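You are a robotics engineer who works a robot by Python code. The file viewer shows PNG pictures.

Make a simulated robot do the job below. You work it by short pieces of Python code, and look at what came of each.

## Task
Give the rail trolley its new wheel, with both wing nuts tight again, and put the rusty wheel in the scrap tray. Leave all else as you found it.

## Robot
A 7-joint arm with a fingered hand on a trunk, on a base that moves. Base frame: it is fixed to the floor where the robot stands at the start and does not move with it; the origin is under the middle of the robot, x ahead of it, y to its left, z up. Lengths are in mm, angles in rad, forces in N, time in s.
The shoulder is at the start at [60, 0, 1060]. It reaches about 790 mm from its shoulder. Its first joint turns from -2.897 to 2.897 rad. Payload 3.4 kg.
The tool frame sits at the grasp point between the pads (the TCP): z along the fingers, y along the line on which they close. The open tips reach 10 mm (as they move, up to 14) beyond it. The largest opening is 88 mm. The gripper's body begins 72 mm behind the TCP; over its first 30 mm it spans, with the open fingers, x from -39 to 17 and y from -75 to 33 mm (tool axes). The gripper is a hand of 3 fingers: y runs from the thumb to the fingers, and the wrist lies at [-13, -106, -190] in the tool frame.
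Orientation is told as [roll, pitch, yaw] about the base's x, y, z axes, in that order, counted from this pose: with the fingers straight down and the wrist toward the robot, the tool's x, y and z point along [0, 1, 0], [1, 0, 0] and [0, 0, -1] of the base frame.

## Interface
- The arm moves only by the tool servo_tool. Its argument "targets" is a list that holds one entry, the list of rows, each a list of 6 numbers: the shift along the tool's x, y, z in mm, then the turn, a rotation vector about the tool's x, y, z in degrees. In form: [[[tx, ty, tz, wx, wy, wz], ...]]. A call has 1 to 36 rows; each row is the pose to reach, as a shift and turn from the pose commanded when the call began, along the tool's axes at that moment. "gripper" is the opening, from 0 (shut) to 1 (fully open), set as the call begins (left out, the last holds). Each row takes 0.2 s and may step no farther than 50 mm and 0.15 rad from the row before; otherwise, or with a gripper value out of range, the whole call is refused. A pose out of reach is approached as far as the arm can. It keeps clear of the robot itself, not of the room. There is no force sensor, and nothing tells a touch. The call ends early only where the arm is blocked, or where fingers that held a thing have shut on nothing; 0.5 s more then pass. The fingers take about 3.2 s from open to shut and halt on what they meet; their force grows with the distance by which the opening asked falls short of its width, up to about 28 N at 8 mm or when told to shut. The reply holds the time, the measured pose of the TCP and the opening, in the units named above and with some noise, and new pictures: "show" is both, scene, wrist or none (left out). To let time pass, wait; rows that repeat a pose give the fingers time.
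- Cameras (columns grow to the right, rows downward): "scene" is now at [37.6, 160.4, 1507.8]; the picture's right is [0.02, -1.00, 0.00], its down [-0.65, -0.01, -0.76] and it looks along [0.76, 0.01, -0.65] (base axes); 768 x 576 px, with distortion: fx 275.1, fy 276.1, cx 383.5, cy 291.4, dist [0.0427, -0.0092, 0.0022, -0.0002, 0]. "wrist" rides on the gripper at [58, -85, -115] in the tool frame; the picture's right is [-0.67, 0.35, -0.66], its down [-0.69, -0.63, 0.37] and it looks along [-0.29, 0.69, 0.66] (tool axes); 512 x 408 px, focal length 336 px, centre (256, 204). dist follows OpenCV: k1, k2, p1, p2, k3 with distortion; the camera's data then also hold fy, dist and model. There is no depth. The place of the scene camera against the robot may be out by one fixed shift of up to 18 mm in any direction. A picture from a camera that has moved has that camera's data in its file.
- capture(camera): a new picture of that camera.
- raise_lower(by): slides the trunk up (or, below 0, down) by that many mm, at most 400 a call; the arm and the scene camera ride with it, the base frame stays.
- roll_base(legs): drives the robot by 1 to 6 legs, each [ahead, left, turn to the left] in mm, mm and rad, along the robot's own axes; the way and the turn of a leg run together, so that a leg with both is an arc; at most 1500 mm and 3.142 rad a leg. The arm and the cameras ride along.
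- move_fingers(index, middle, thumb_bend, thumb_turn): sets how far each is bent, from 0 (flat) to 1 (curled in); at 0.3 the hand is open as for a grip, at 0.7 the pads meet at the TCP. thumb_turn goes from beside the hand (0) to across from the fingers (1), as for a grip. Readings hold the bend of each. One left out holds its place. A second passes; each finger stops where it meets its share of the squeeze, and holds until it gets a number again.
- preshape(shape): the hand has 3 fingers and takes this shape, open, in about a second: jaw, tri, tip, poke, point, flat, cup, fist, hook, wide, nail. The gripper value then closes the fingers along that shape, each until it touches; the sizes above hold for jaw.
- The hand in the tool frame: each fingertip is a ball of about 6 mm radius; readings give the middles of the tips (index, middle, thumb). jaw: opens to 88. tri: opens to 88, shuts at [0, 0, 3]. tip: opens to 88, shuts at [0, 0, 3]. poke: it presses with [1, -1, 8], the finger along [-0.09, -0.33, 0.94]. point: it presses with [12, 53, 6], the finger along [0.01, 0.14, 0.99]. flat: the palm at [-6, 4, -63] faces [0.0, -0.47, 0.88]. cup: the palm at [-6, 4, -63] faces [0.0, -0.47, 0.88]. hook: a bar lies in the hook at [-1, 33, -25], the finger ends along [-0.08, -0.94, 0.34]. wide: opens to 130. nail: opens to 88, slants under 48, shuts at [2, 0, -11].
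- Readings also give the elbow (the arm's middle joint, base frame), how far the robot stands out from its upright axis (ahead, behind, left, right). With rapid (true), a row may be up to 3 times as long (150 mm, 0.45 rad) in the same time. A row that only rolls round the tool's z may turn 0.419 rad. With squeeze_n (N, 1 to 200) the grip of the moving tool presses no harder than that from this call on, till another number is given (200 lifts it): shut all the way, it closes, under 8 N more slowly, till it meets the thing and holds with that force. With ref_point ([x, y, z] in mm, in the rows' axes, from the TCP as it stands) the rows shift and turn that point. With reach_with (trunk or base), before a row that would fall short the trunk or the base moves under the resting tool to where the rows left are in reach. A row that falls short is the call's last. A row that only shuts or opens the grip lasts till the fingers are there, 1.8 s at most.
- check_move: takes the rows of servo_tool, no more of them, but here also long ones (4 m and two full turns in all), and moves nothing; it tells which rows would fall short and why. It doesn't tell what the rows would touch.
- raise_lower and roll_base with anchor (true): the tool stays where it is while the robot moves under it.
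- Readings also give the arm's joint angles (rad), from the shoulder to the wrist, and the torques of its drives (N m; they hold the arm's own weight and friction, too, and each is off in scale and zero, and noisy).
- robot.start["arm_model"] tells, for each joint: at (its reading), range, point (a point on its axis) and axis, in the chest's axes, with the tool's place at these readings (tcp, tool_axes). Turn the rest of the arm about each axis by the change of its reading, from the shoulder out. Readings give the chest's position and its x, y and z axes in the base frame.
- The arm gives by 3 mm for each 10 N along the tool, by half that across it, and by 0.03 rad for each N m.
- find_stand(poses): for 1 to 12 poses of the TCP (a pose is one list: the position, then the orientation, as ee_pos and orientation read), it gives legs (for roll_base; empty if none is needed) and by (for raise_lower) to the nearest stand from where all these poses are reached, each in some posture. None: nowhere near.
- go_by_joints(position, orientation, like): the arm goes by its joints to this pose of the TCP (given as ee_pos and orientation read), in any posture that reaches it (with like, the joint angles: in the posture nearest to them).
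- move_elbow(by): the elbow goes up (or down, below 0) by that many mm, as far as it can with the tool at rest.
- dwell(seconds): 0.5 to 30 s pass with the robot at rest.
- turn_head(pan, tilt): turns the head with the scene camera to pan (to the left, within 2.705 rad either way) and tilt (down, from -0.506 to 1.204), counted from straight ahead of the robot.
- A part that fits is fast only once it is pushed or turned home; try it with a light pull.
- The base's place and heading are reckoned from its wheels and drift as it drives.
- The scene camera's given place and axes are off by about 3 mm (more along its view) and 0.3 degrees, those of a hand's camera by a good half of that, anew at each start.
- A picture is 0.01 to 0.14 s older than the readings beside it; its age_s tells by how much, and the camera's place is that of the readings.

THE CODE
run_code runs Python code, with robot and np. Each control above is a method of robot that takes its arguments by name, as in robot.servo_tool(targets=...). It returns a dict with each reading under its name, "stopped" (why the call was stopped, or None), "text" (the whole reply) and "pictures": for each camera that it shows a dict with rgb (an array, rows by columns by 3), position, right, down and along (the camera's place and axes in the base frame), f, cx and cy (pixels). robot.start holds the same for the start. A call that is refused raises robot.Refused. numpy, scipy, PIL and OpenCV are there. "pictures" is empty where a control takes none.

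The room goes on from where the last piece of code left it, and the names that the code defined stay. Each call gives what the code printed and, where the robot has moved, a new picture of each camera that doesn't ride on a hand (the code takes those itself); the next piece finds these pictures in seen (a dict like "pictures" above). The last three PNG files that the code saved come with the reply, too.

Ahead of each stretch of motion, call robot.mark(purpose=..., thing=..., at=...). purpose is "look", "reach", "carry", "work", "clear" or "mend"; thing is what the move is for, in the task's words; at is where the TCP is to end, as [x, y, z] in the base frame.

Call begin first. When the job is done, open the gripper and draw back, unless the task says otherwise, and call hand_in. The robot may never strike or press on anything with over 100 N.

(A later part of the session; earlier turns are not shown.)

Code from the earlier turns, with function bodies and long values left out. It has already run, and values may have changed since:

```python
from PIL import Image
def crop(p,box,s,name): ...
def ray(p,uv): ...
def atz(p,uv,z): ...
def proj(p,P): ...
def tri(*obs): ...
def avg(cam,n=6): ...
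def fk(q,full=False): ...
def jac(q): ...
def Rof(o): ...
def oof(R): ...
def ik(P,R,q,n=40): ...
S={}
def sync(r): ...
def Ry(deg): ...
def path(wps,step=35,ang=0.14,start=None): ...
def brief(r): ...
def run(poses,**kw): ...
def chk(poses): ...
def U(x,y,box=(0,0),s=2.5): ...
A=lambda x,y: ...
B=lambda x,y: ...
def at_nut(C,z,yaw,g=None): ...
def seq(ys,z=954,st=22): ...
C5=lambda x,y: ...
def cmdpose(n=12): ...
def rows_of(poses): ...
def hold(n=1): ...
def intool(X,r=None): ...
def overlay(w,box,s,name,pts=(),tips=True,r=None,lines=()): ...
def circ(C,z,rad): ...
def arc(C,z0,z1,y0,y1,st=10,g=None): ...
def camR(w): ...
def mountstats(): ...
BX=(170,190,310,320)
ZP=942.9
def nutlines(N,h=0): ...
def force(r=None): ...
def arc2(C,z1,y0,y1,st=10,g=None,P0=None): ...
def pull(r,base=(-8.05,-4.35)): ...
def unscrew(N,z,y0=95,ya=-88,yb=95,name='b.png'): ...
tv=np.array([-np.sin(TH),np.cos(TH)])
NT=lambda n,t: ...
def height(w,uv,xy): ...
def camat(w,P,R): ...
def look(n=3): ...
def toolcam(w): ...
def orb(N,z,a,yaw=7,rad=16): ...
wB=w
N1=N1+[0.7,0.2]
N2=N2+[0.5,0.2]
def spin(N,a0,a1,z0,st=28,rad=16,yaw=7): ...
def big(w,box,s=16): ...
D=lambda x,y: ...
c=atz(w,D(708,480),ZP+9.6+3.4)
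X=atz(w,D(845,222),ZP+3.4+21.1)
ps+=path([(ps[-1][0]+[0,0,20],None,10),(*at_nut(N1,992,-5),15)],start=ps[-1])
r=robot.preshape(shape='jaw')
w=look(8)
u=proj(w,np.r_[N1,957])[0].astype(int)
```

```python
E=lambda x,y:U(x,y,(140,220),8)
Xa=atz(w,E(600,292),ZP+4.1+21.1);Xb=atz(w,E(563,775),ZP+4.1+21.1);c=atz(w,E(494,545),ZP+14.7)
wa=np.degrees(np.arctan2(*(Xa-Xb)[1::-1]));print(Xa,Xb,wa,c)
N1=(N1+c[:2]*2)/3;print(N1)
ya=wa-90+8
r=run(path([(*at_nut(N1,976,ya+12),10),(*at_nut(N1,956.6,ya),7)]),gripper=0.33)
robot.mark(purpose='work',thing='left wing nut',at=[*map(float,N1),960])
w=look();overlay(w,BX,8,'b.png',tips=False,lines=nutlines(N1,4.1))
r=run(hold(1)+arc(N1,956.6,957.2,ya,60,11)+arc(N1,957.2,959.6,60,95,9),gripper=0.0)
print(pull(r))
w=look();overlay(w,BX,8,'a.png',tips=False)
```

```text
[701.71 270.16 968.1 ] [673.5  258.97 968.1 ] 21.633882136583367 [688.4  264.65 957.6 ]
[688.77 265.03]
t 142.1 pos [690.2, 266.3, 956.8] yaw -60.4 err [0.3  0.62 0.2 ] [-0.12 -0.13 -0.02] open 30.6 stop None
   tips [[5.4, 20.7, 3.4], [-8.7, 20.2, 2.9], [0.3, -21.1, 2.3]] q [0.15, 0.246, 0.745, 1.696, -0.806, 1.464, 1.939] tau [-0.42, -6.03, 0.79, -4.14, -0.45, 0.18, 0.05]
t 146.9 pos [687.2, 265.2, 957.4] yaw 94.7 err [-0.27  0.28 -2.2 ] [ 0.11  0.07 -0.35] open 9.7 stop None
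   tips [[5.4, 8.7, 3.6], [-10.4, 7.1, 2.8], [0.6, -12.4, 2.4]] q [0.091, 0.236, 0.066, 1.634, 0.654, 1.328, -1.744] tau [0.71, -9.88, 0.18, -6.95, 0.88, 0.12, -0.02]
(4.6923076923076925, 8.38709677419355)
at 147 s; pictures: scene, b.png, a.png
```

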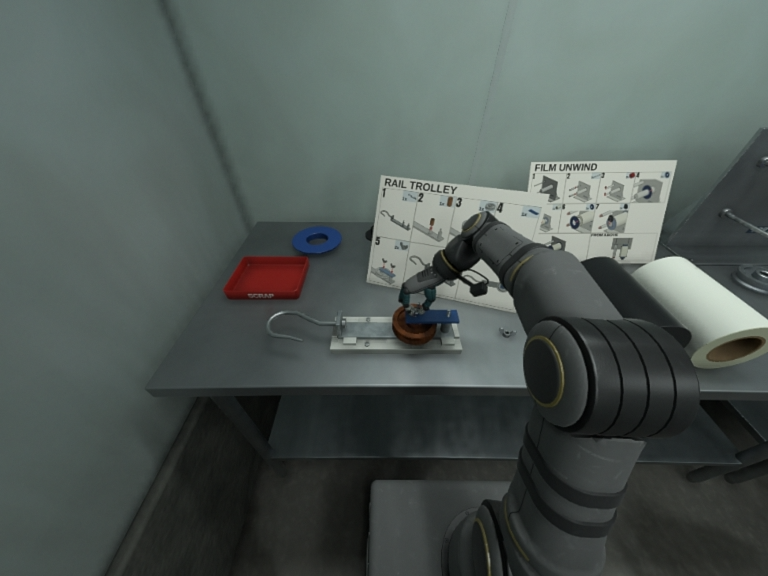

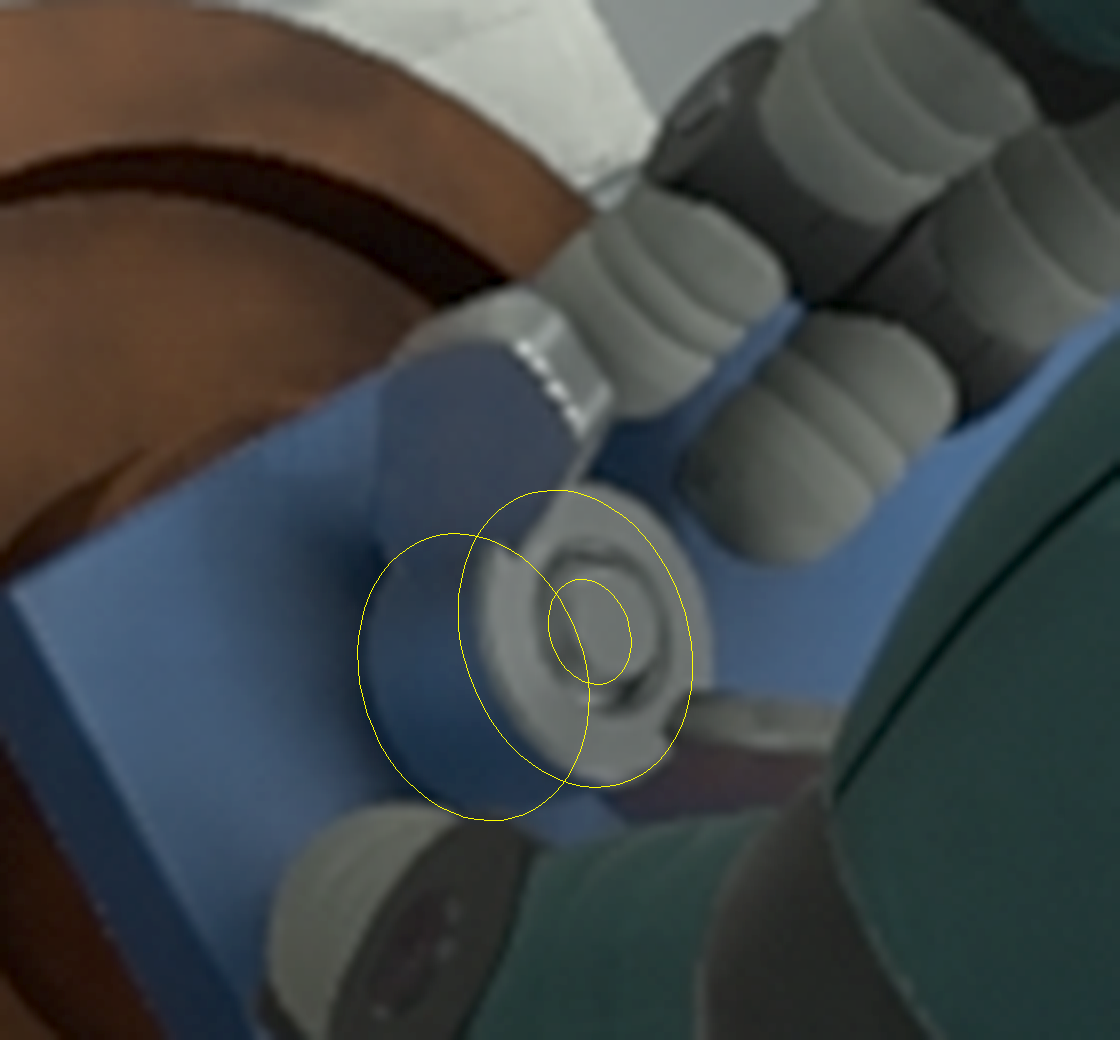

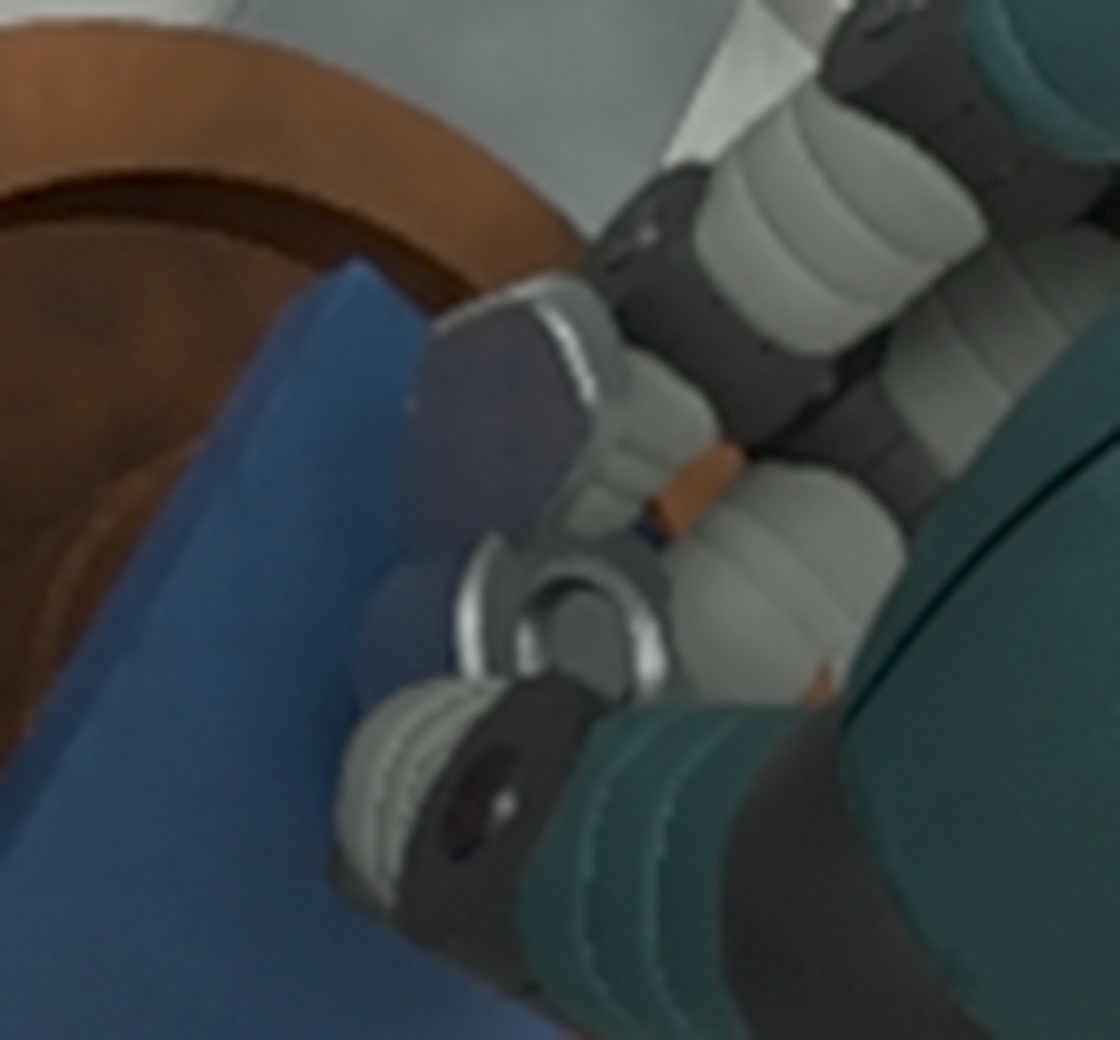

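```python
N1=N1+[0.2,0]
r=unscrew(N1,957.1)
w=look();overlay(w,BX,8,'a.png',tips=False)
```

```text
t 151.2 pos [691.0, 265.8, 957.7] yaw -88.1 err [0.73 0.72 0.6 ] [-0.06  0.11 -0.12] open 44.9 stop None
   tips [[4.6, 28.7, 2.9], [-9.0, 27.6, 2.8], [-0.7, -30.5, 2.3]] q [0.054, 0.469, 0.716, 1.428, -0.775, 1.81, 2.321] tau [0.09, -8.79, 1.69, -4.0, -0.37, 0.24, 0.0]
t 157.3 pos [688.5, 263.0, 959.4] yaw 94.7 err [ 0.83 -1.92 -0.7 ] [ 0.   -0.06 -0.29] open 10.6 stop None
   tips [[5.3, 11.1, 3.1], [-9.4, 9.6, 2.8], [0.8, -11.1, 1.5]] q [0.099, 0.236, 0.075, 1.625, 0.649, 1.333, -1.74] tau [0.57, -7.6, 0.32, -5.28, 0.42, -0.11, -0.04]
pull (-1.1538461538461566, 3.0000000000000018)
at 157 s; pictures: scene, b.png, a.png
```

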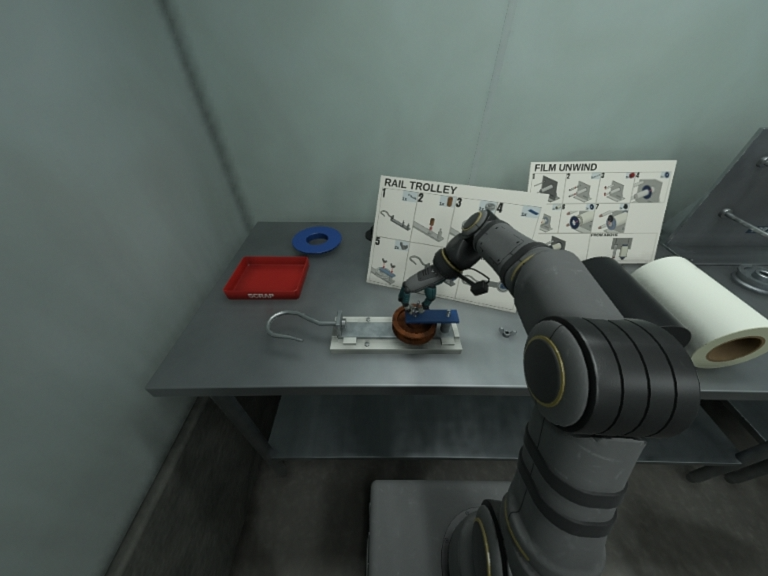

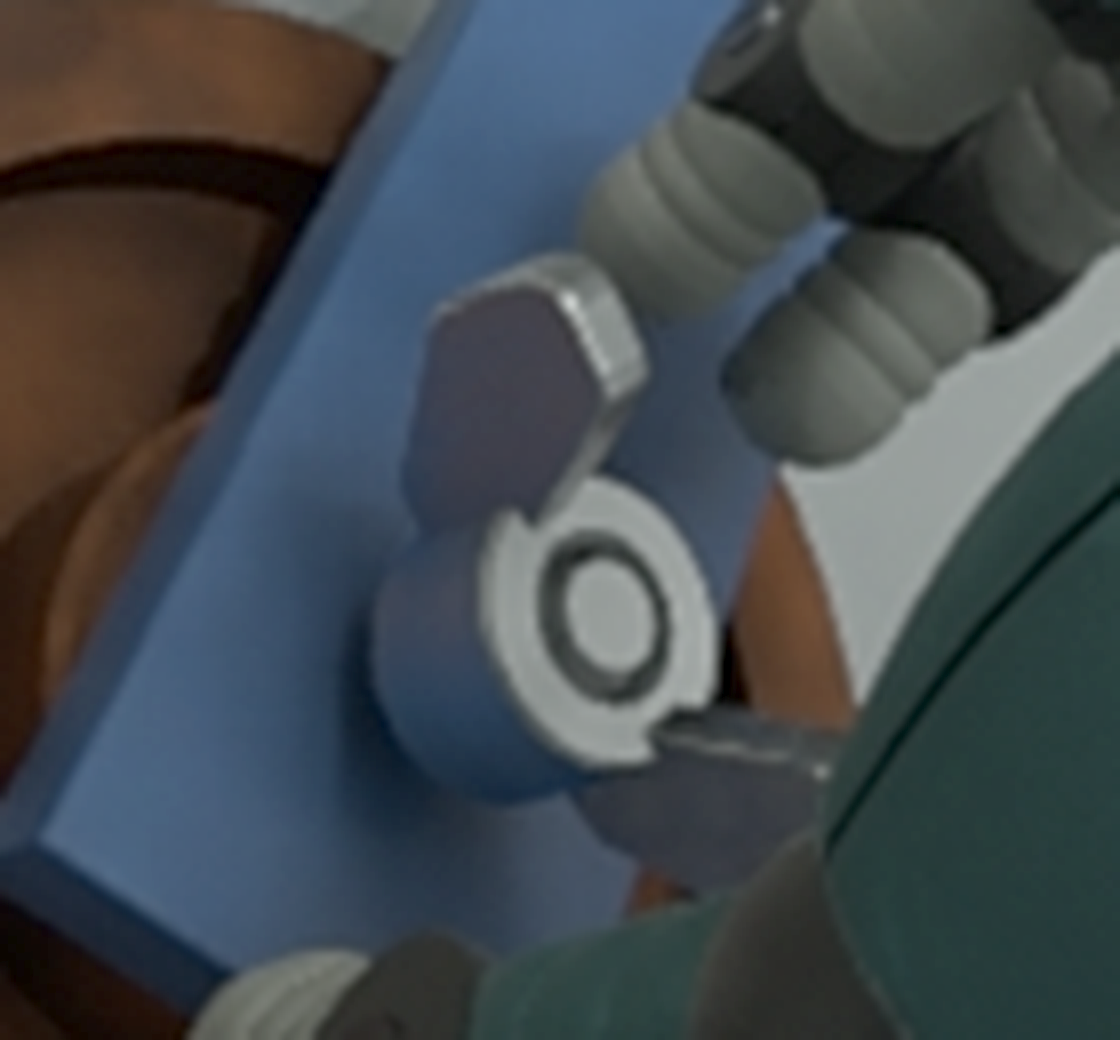

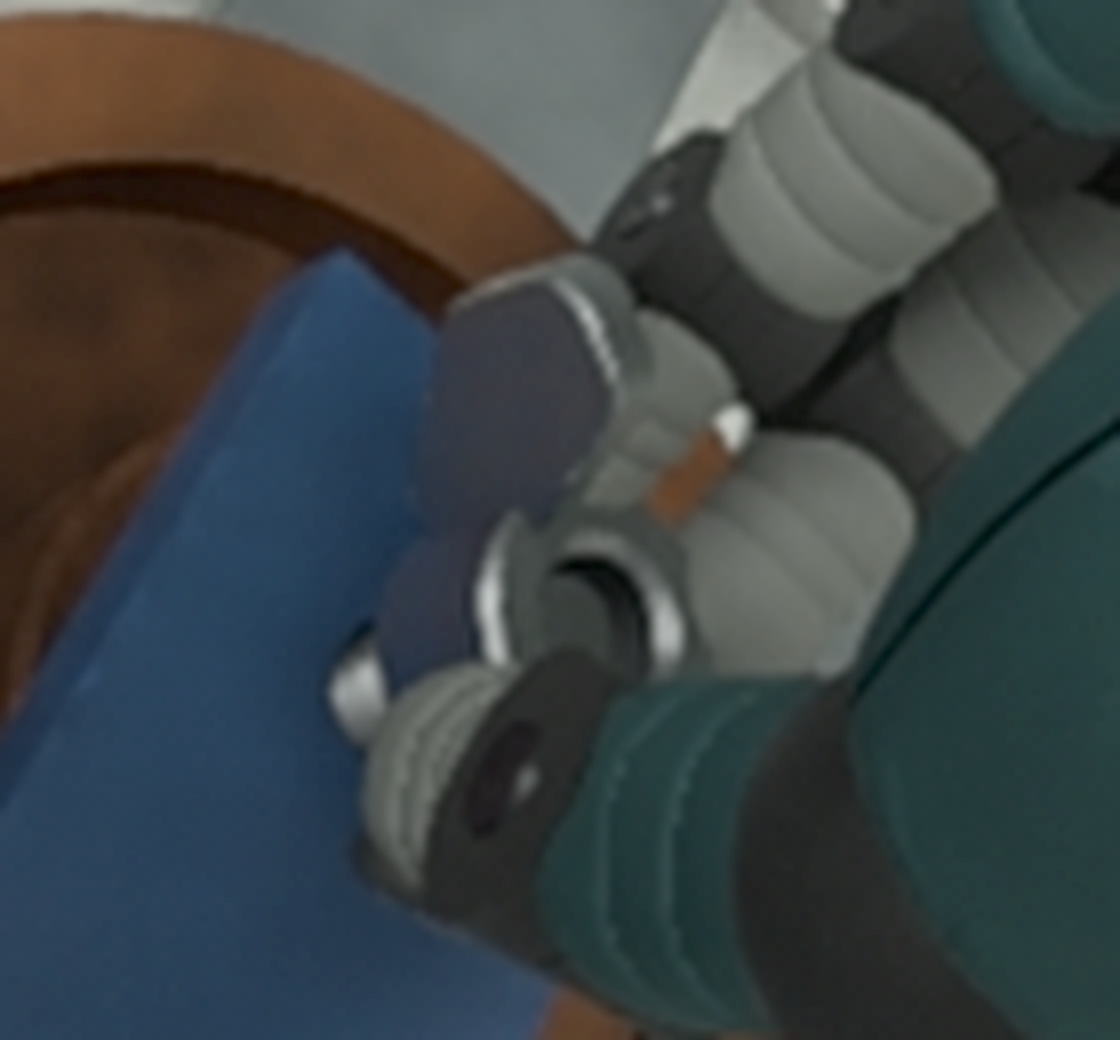

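```python
SB=NT(728,14)
robot.mark(purpose='carry',thing='left wing nut',at=[*map(float,SB),870])
ps=path([(*at_nut(N1,978,95),5),(*at_nut(N1-30*tv,992,86),25),(*at_nut(N2-45*tv,988,45),30),(*at_nut(SB+8*tv,950,25),25),(*at_nut(SB,890,15),25),(*at_nut(SB,876,15),7),(*at_nut(SB,870.5,15),3)])
r=run(ps)
wBn=look();overlay(wBn,BX,8,'a.png',tips=False)
SP=NT(655,-20)
chk([at_nut(SP,870,7)])
```

```text
t 162.3 pos [719.1, 100.1, 871.8] yaw 14.7 err [-1.78 -1.26  1.3 ] [-0.13  0.26 -0.33] open 8.3 stop None
   tips [[5.3, 11.1, 3.1], [-8.3, 9.7, 2.3], [0.6, -12.7, 3.0]] q [0.251, 0.054, -0.073, 2.15, 0.686, 0.44, -1.018] tau [0.09, -5.81, 0.02, -4.26, 0.16, -0.16, 0.03]
every row is in reach
fingertips at the last pose, as now bent (base frame): [[662.0, 64.0, 867.0], [663.0, 50.0, 867.0], [640.0, 57.0, 867.0]]
at 162 s; pictures: scene, a.png
```

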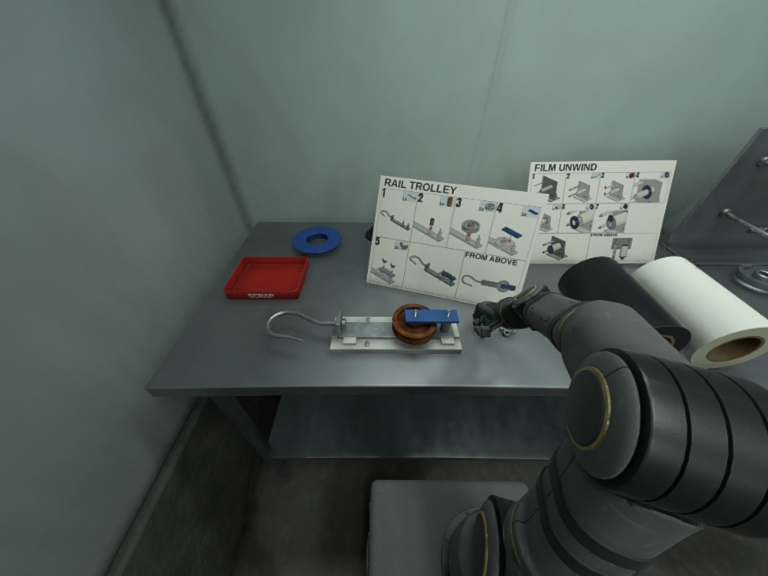

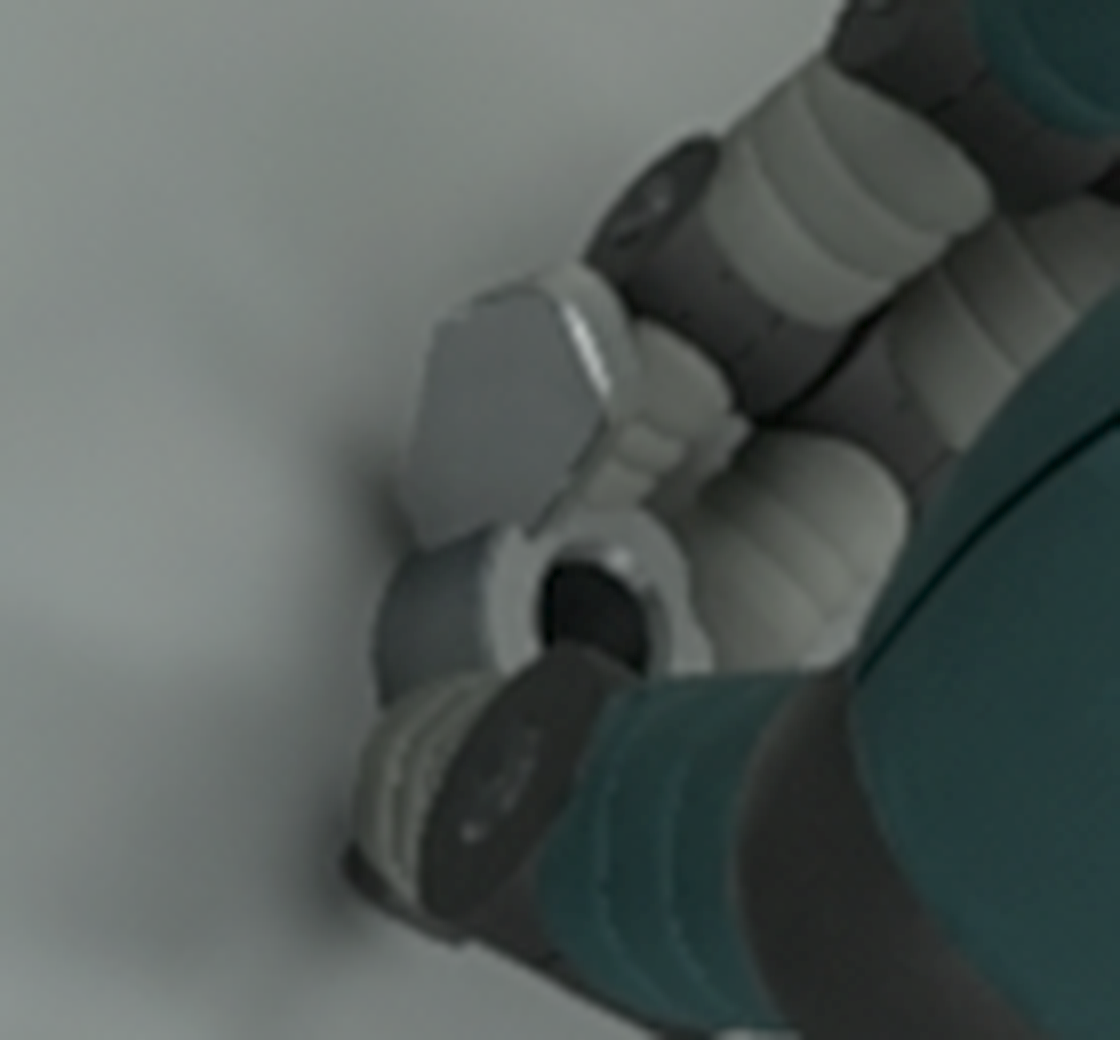

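```python
from scipy.optimize import least_squares
def fit_zr(w,uvs,C):
    f=lambda x:[np.linalg.norm(atz(w,uv,x[0])[:2]-C)-x[1] for uv in uvs]
    s=least_squares(f,[925,45]);return s.x,np.round(s.fun,1)
print('inner',fit_zr(wB,[U(276,640),U(300,555),U(350,502),U(410,484),U(460,491),U(295,735),U(350,804),U(440,833),U(500,820)],N1))
print('outer',fit_zr(wB,[U(212,640),U(243,535),U(320,462),U(400,443),U(500,469),U(580,548),U(235,760),U(310,857),U(420,892),U(520,874)],N1))
print('lower',fit_zr(wB,[U(178,690),U(195,605),U(195,775),U(250,855),U(330,894)],N1))
PM=(N1+N2)/2
robot.mark(purpose='clear',thing='left wing nut',at=[*map(float,SB),900])
r=run(hold(1)+path([(*at_nut(SB,898,15),9)]),gripper=0.33)
wB2=look()
robot.mark(purpose='reach',thing='blue plate of the trolley',at=[*map(float,PM),942])
r=run(path([(*at_nut(SB+10*tv,950,13),28),(*at_nut(N2-45*tv,982,10),28),(*at_nut(PM-8*tv,980,7),28),(*at_nut(PM,962,7),12)]),gripper=0.6)
w=look();overlay(w,(0,0,512,408),2.5,'a.png',tips=False,lines=[circ(N1,ZP+14.7,3),circ(N2,ZP+14.7,3)])
overlay(wB2,(120,180,330,380),5,'b.png',tips=False)
```

```text
inner (array([927.41,  41.2 ]), array([ 0.4,  0.5,  1. ,  0.9,  0.2,  0.6,  0.4, -1.4, -2.6]))
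outer (array([925.77,  52.69]), array([ 0.3,  0.5,  0.9,  1. ,  1. , -1. ,  0.2,  0.3, -1.5, -1.7]))
lower (array([896.28,  51.13]), array([-0.1,  0.2, -0.1,  0.3, -0.3]))
t 165.0 pos [718.9, 99.6, 898.1] yaw 14.7 err [-1.98 -1.76  0.1 ] [-0.13  0.26 -0.33] open 26.1 stop None
   tips [[5.0, 20.1, 3.9], [-10.1, 21.1, 2.7], [0.4, -21.0, 3.3]] q [0.244, 0.003, -0.079, 2.114, 0.578, 0.508, -0.897] tau [0.42, -6.04, -0.15, -4.76, 0.14, -0.17, 0.0]
t 167.3 pos [692.7, 229.1, 961.9] yaw 6.9 err [-0.83 -0.01 -0.1 ] [ 0.06 -0.05 -0.12] open 54.9 stop None
   tips [[5.2, 32.0, 3.1], [-10.2, 32.9, 3.5], [0.3, -32.9, 3.7]] q [0.202, -0.195, 0.316, 2.093, -0.023, 0.593, 0.14] tau [-0.11, -4.22, -0.35, -4.66, 0.06, -0.52, 0.02]
at 167 s; pictures: scene, a.png, b.png
```

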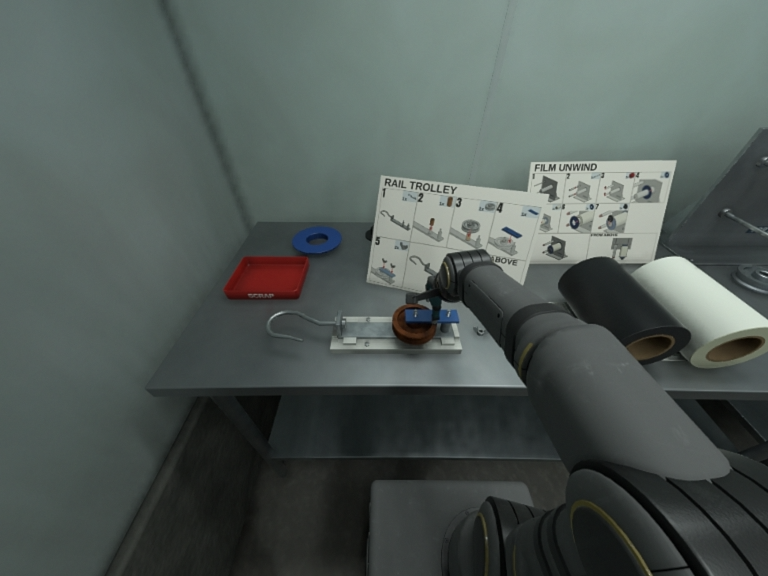

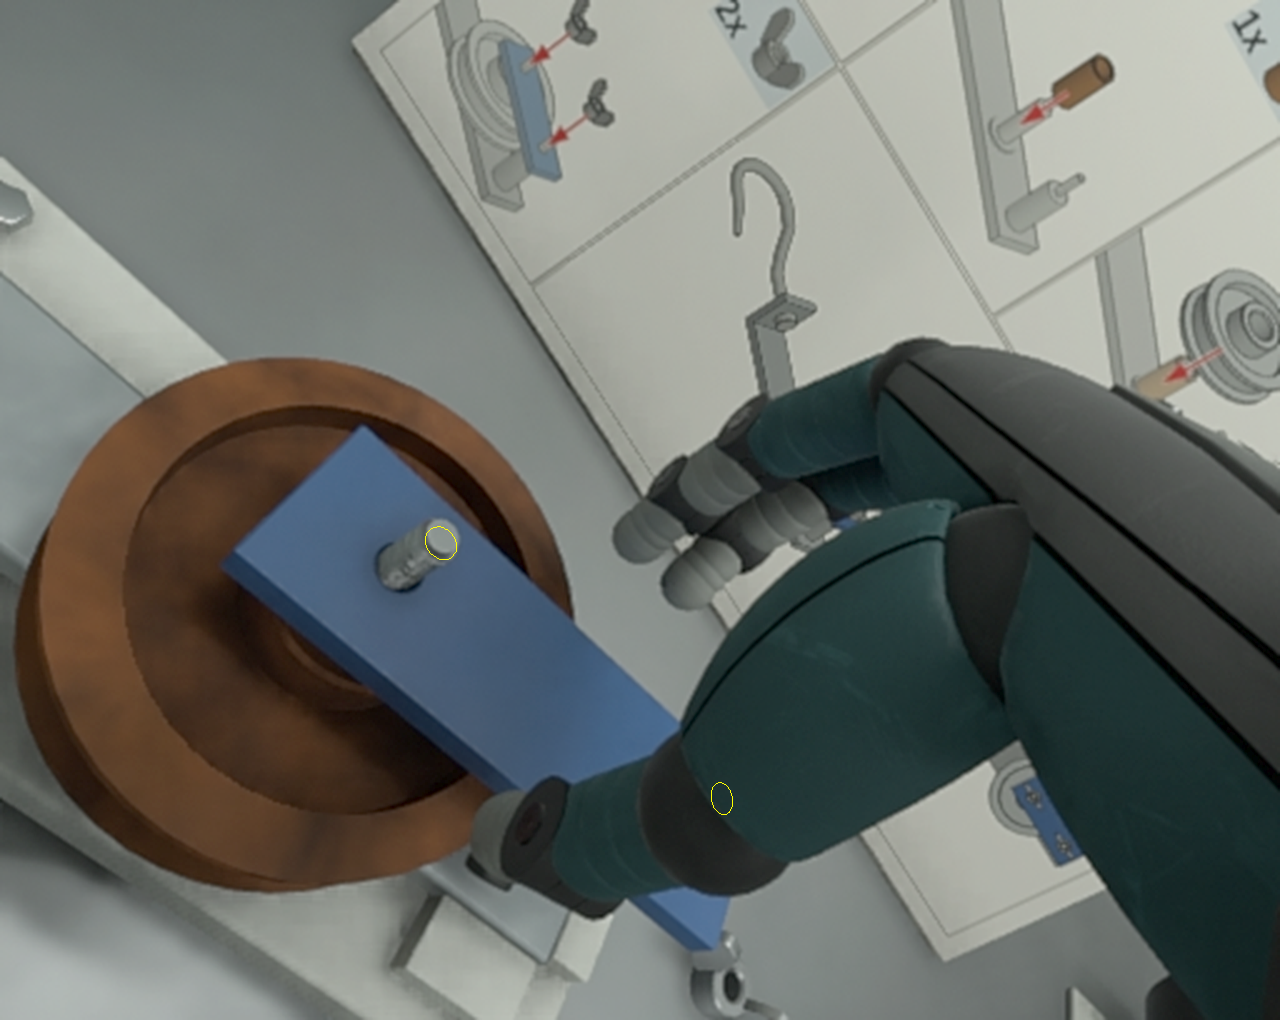

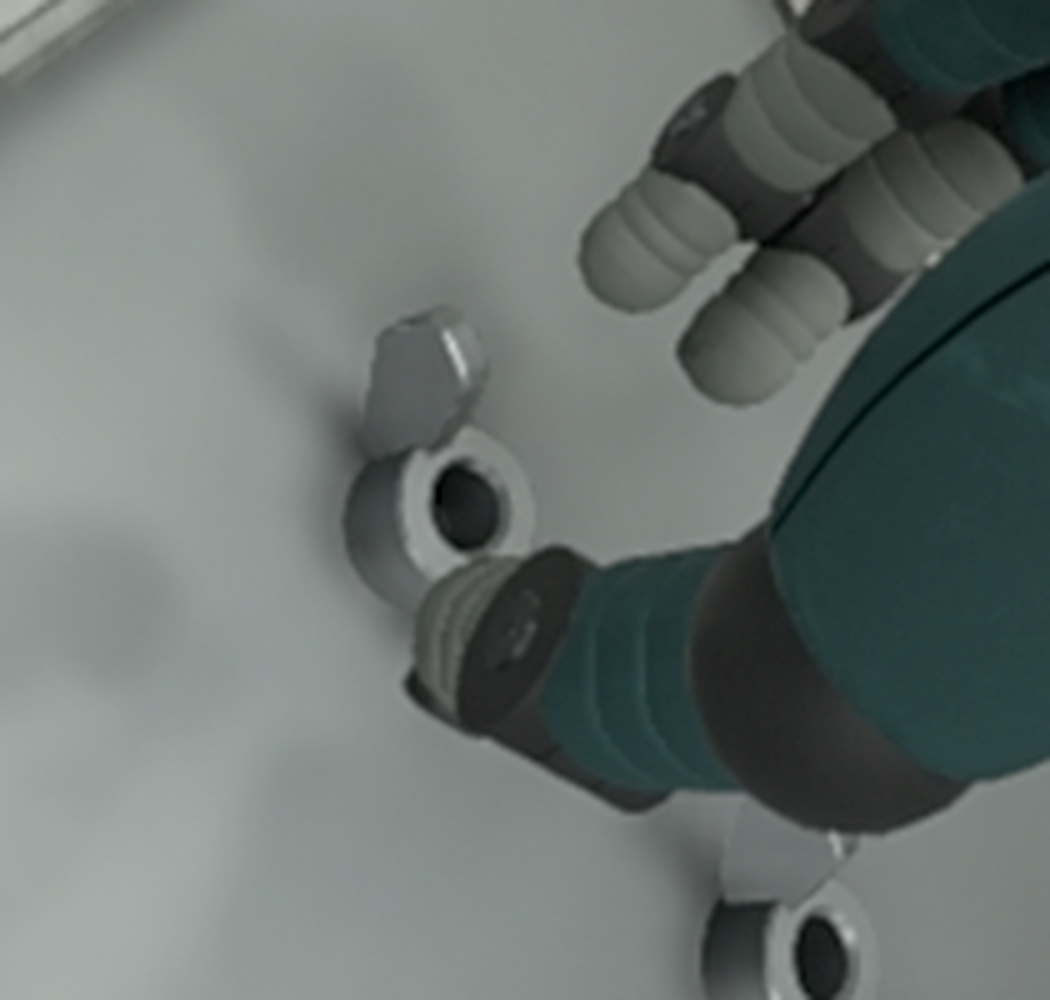

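```python
wP0=w
print([atz(w,U(*u),ZP) for u in [(236,551),(363,425),(711,936)]],atz(w,U(441,540),ZP+14.7))
r=run(path([(*at_nut(PM,942.6,7),7)]))
r=run(hold(1),gripper=0,squeeze_n=12)
wP1=look();overlay(wP1,(0,0,512,408),2.5,'a.png',tips=False,lines=[circ(N1,ZP+14.7,3),circ(N2,ZP+14.7,3)])
tau0=np.array(r['joint torques'])
if r['opening']>25:
    robot.mark(purpose='carry',thing='blue plate of the trolley',at=[*map(float,SP),871])
    r=run(path([(*at_nut(PM,975,7),5)]))
    print(np.array(r['joint torques'])-tau0)
    wP2=look();overlay(wP2,(0,0,512,408),2.5,'b.png',tips=False,lines=[circ(N1,ZP+14.7,3),circ(N2,ZP+14.7,3)])
```

```text
[array([668.73, 285.28, 942.9 ]), array([704.33, 290.05, 942.9 ]), array([684.79, 168.57, 942.9 ])] [689.39 265.34 957.6 ]
t 168.3 pos [693.3, 228.3, 943.0] yaw 6.9 err [-0.23 -0.81  0.4 ] [ 0.06 -0.05 -0.12] open 54.9 stop None
   tips [[5.2, 32.0, 3.1], [-10.2, 32.9, 3.5], [0.3, -32.9, 3.7]] q [0.206, -0.175, 0.323, 2.138, -0.038, 0.527, 0.155] tau [0.1, -3.44, -0.21, -4.57, -0.05, -0.52, 0.05]
t 170.2 pos [692.4, 227.9, 941.4] yaw 6.9 err [-1.13 -1.21 -1.2 ] [ 0.06 -0.05 -0.12] open 30.5 stop None
   tips [[4.7, 20.6, 2.6], [-9.5, 22.6, 3.0], [0.1, -22.5, 2.8]] q [0.206, -0.175, 0.325, 2.14, -0.038, 0.527, 0.155] tau [0.09, -4.01, -0.45, -5.09, -0.01, -0.49, 0.02]
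t 172.2 pos [693.1, 228.6, 975.0] yaw 6.9 err [-0.43 -0.51  0.  ] [ 0.06 -0.05 -0.12] open 29.6 stop None
   tips [[4.7, 20.6, 2.6], [-10.3, 21.1, 2.6], [0.1, -22.5, 2.8]] q [0.197, -0.202, 0.307, 2.058, -0.016, 0.637, 0.131] tau [0.19, -4.28, -0.3, -6.24, -0.06, -0.66, 0.05]
[ 0.1  -0.27  0.15 -1.15 -0.05 -0.17  0.03]
at 172 s; pictures: scene, a.png, b.png
```

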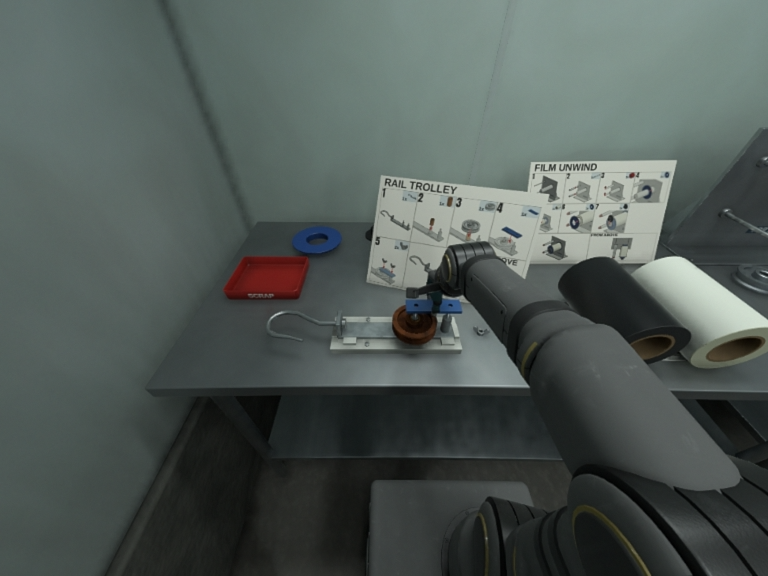

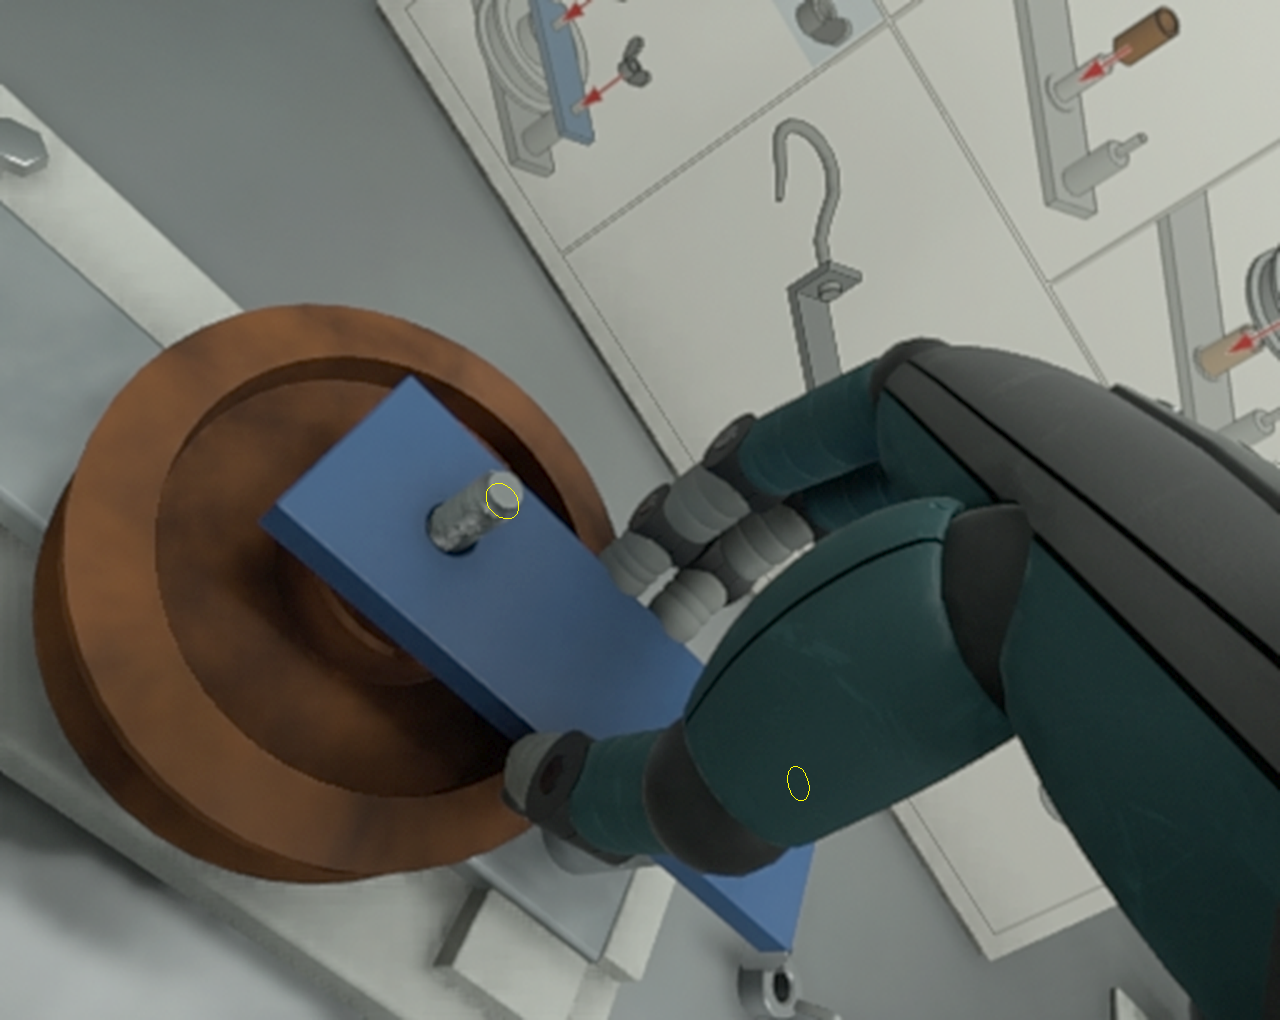

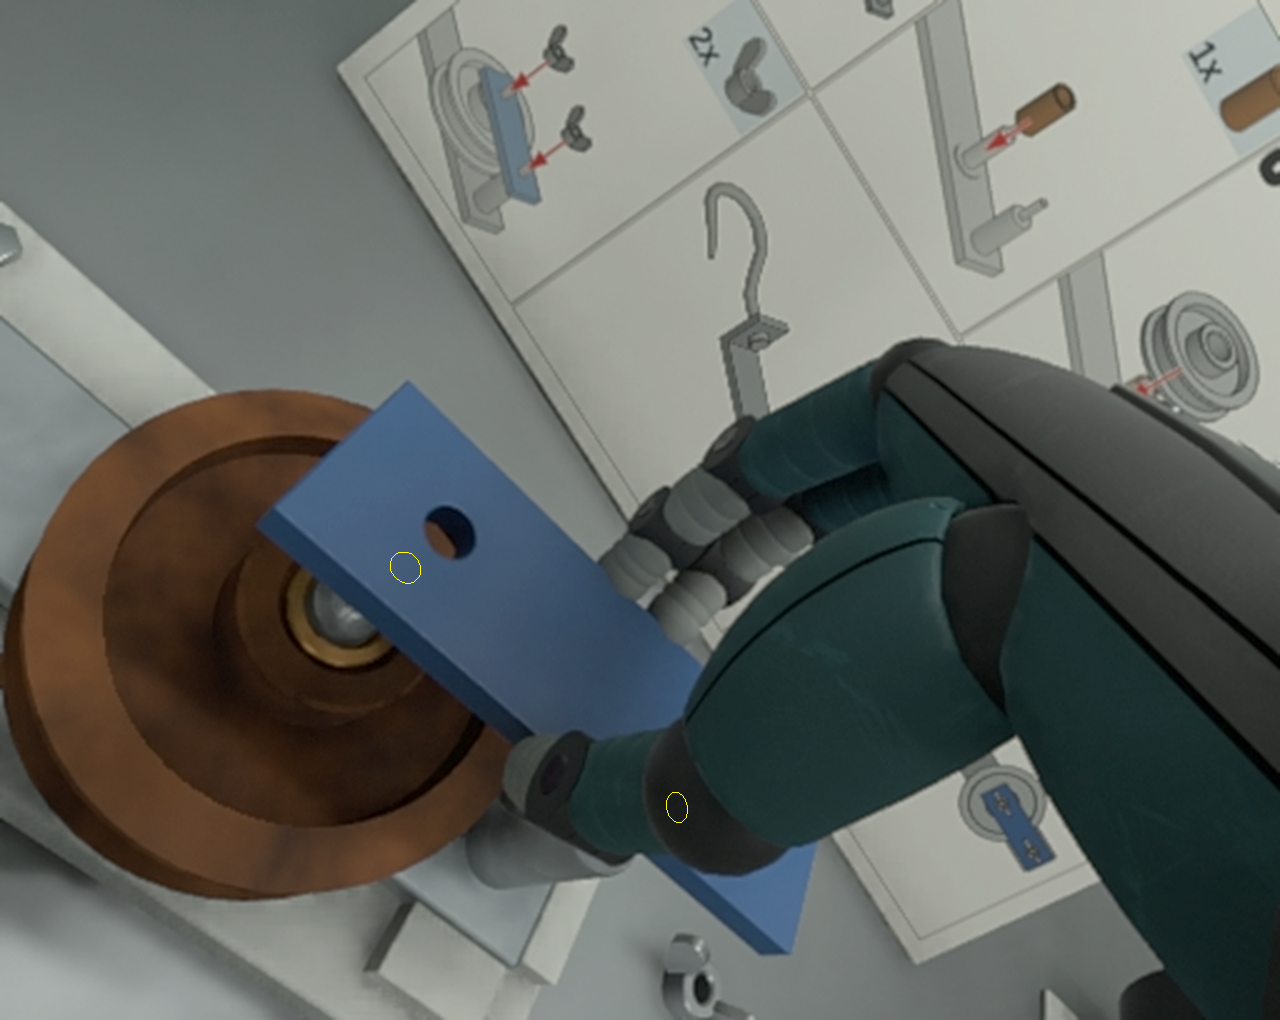

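```python
r=run(path([(*at_nut(NT(700,100),982,7),25),(*at_nut(NT(668,15),972,7),30),(*at_nut(NT(657,-15),935,7),25),(*at_nut(SP,890,7),22),(*at_nut(SP,876,7),7),(*at_nut(SP,870.5,7),3)]))
wP3=look();overlay(wP3,(0,0,512,408),2.5,'b.png',tips=False)
```

```text
t 175.7 pos [650.7, 57.8, 870.5] yaw 6.9 err [-1.9  -1.19  0.  ] [ 0.06 -0.05 -0.12] open 29.7 stop None
   tips [[4.7, 20.6, 2.6], [-10.3, 21.1, 2.6], [0.1, -22.5, 2.8]] q [0.119, -0.183, -0.358, 2.395, 0.607, 0.405, -0.993] tau [-0.34, -3.94, 0.17, -5.43, 0.32, -0.43, 0.03]
at 176 s; pictures: scene, b.png
```

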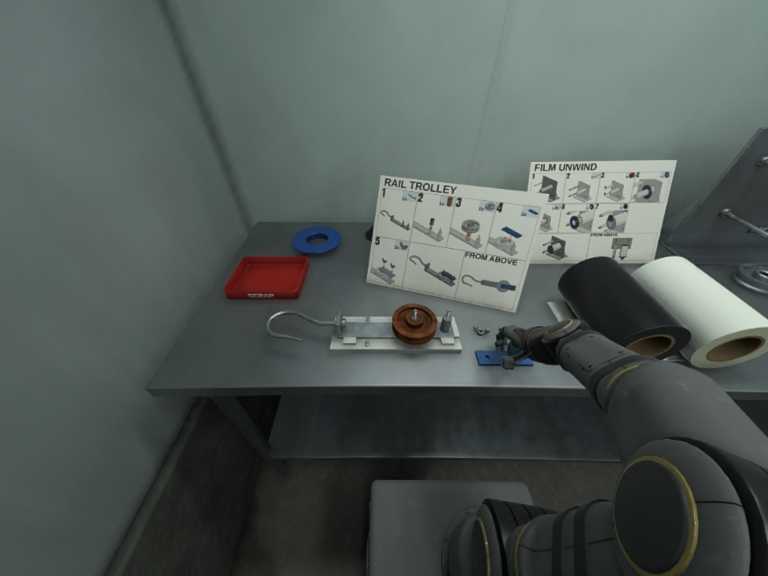

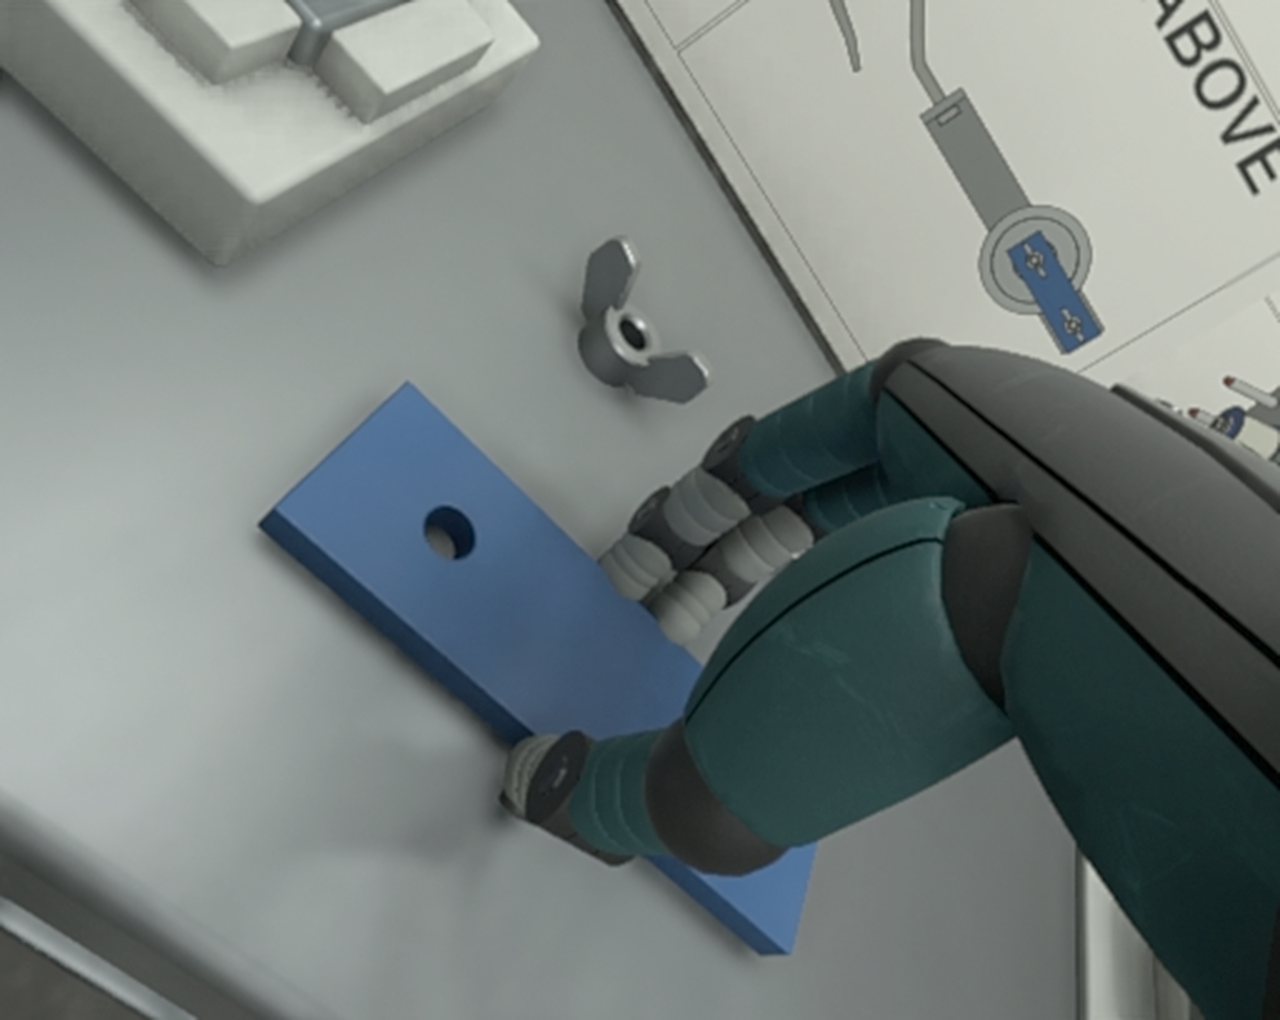

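```python
print('web',fit_zr(wP2,[U(150,490),U(200,463),U(260,452),U(305,454),U(440,778),U(465,735)],N1))
print('rim in',fit_zr(wP2,[U(103,610),U(135,500),U(200,450),U(280,435),U(330,441),U(150,755),U(230,815),U(330,826),U(430,793)],N1))
print('hub top',fit_zr(wP2,[U(236,600),U(245,563),U(250,660),U(290,698),U(345,710),U(395,698)],N1))
print('bore',fit_zr(wP2,[U(281,605),U(292,570),U(295,645),U(345,672),U(385,660)],N1))
robot.mark(purpose='clear',thing='blue plate of the trolley',at=[*map(float,SP),900])
r=run([at_nut(SP,869.3,7)])
r=run(hold(1)+path([(*at_nut(SP,895,7),12)]),gripper=0.55)
wP4=look()
robot.mark(purpose='reach',thing='rusty wheel',at=[*map(float,N1),929])
r=run(path([(*at_nut(NT(665,0),950,7),30),(*at_nut(NT(690,70),985,7),35),(*at_nut(N1-10*tv,985,7),35),(*at_nut(N1,965,7),12)]),gripper=0.6)
wW0=w=look();overlay(w,(0,0,512,408),2.5,'a.png',tips=False,lines=[circ(N1,ZP+14.7,3),circ(N2,ZP+14.7,3)])
overlay(wP4,(0,0,512,408),2,'b.png',tips=False)
```

```text
web (array([912.99,  43.34]), array([-0.2, -0.1, -0.2, -0. ,  0.5,  0. ]))
rim in (array([925.48,  41.64]), array([-0.7,  0.9,  0.9, -0.1, -0.6, -0. ,  0.3, -0.6,  0.1]))
hub top (array([930.69,  20.71]), array([-0.1,  0.1,  0.2,  0.1, -0.4,  0.2]))
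bore (array([932.43,  13.11]), array([-0.1, -0.2,  0.1,  0.2,  0.1]))
t 176.8 pos [651.3, 57.0, 870.4] yaw 6.9 err [-1.3  -1.99  1.1 ] [ 0.08 -0.16 -0.12] open 29.7 stop None
   tips [[4.7, 20.6, 2.6], [-9.5, 21.3, 3.0], [-0.8, -21.5, 2.5]] q [0.117, -0.183, -0.36, 2.398, 0.613, 0.401, -0.998] tau [-0.53, -3.19, 0.66, -4.92, 0.31, -0.29, 0.02]
t 179.0 pos [651.1, 58.5, 894.4] yaw 6.9 err [-1.5  -0.49 -0.6 ] [ 0.06 -0.05 -0.12] open 47.8 stop None
   tips [[5.3, 30.2, 3.7], [-9.9, 30.6, 3.7], [0.0, -31.1, 1.8]] q [0.166, -0.236, -0.302, 2.358, 0.489, 0.473, -0.859] tau [0.38, -3.61, 0.75, -4.76, 0.08, -0.2, 0.07]
t 181.5 pos [686.6, 266.0, 963.4] yaw 6.8 err [-2.21 -0.32 -1.6 ] [-0.06  0.05 -0.18] open 51.1 stop None
   tips [[5.1, 32.3, 3.3], [-9.5, 32.3, 2.9], [0.0, -33.3, 2.5]] q [0.244, -0.178, 0.475, 2.059, -0.117, 0.616, 0.321] tau [-0.13, -3.24, -0.33, -4.68, -0.04, -0.51, 0.03]
at 181 s; pictures: scene, a.png, b.png
```

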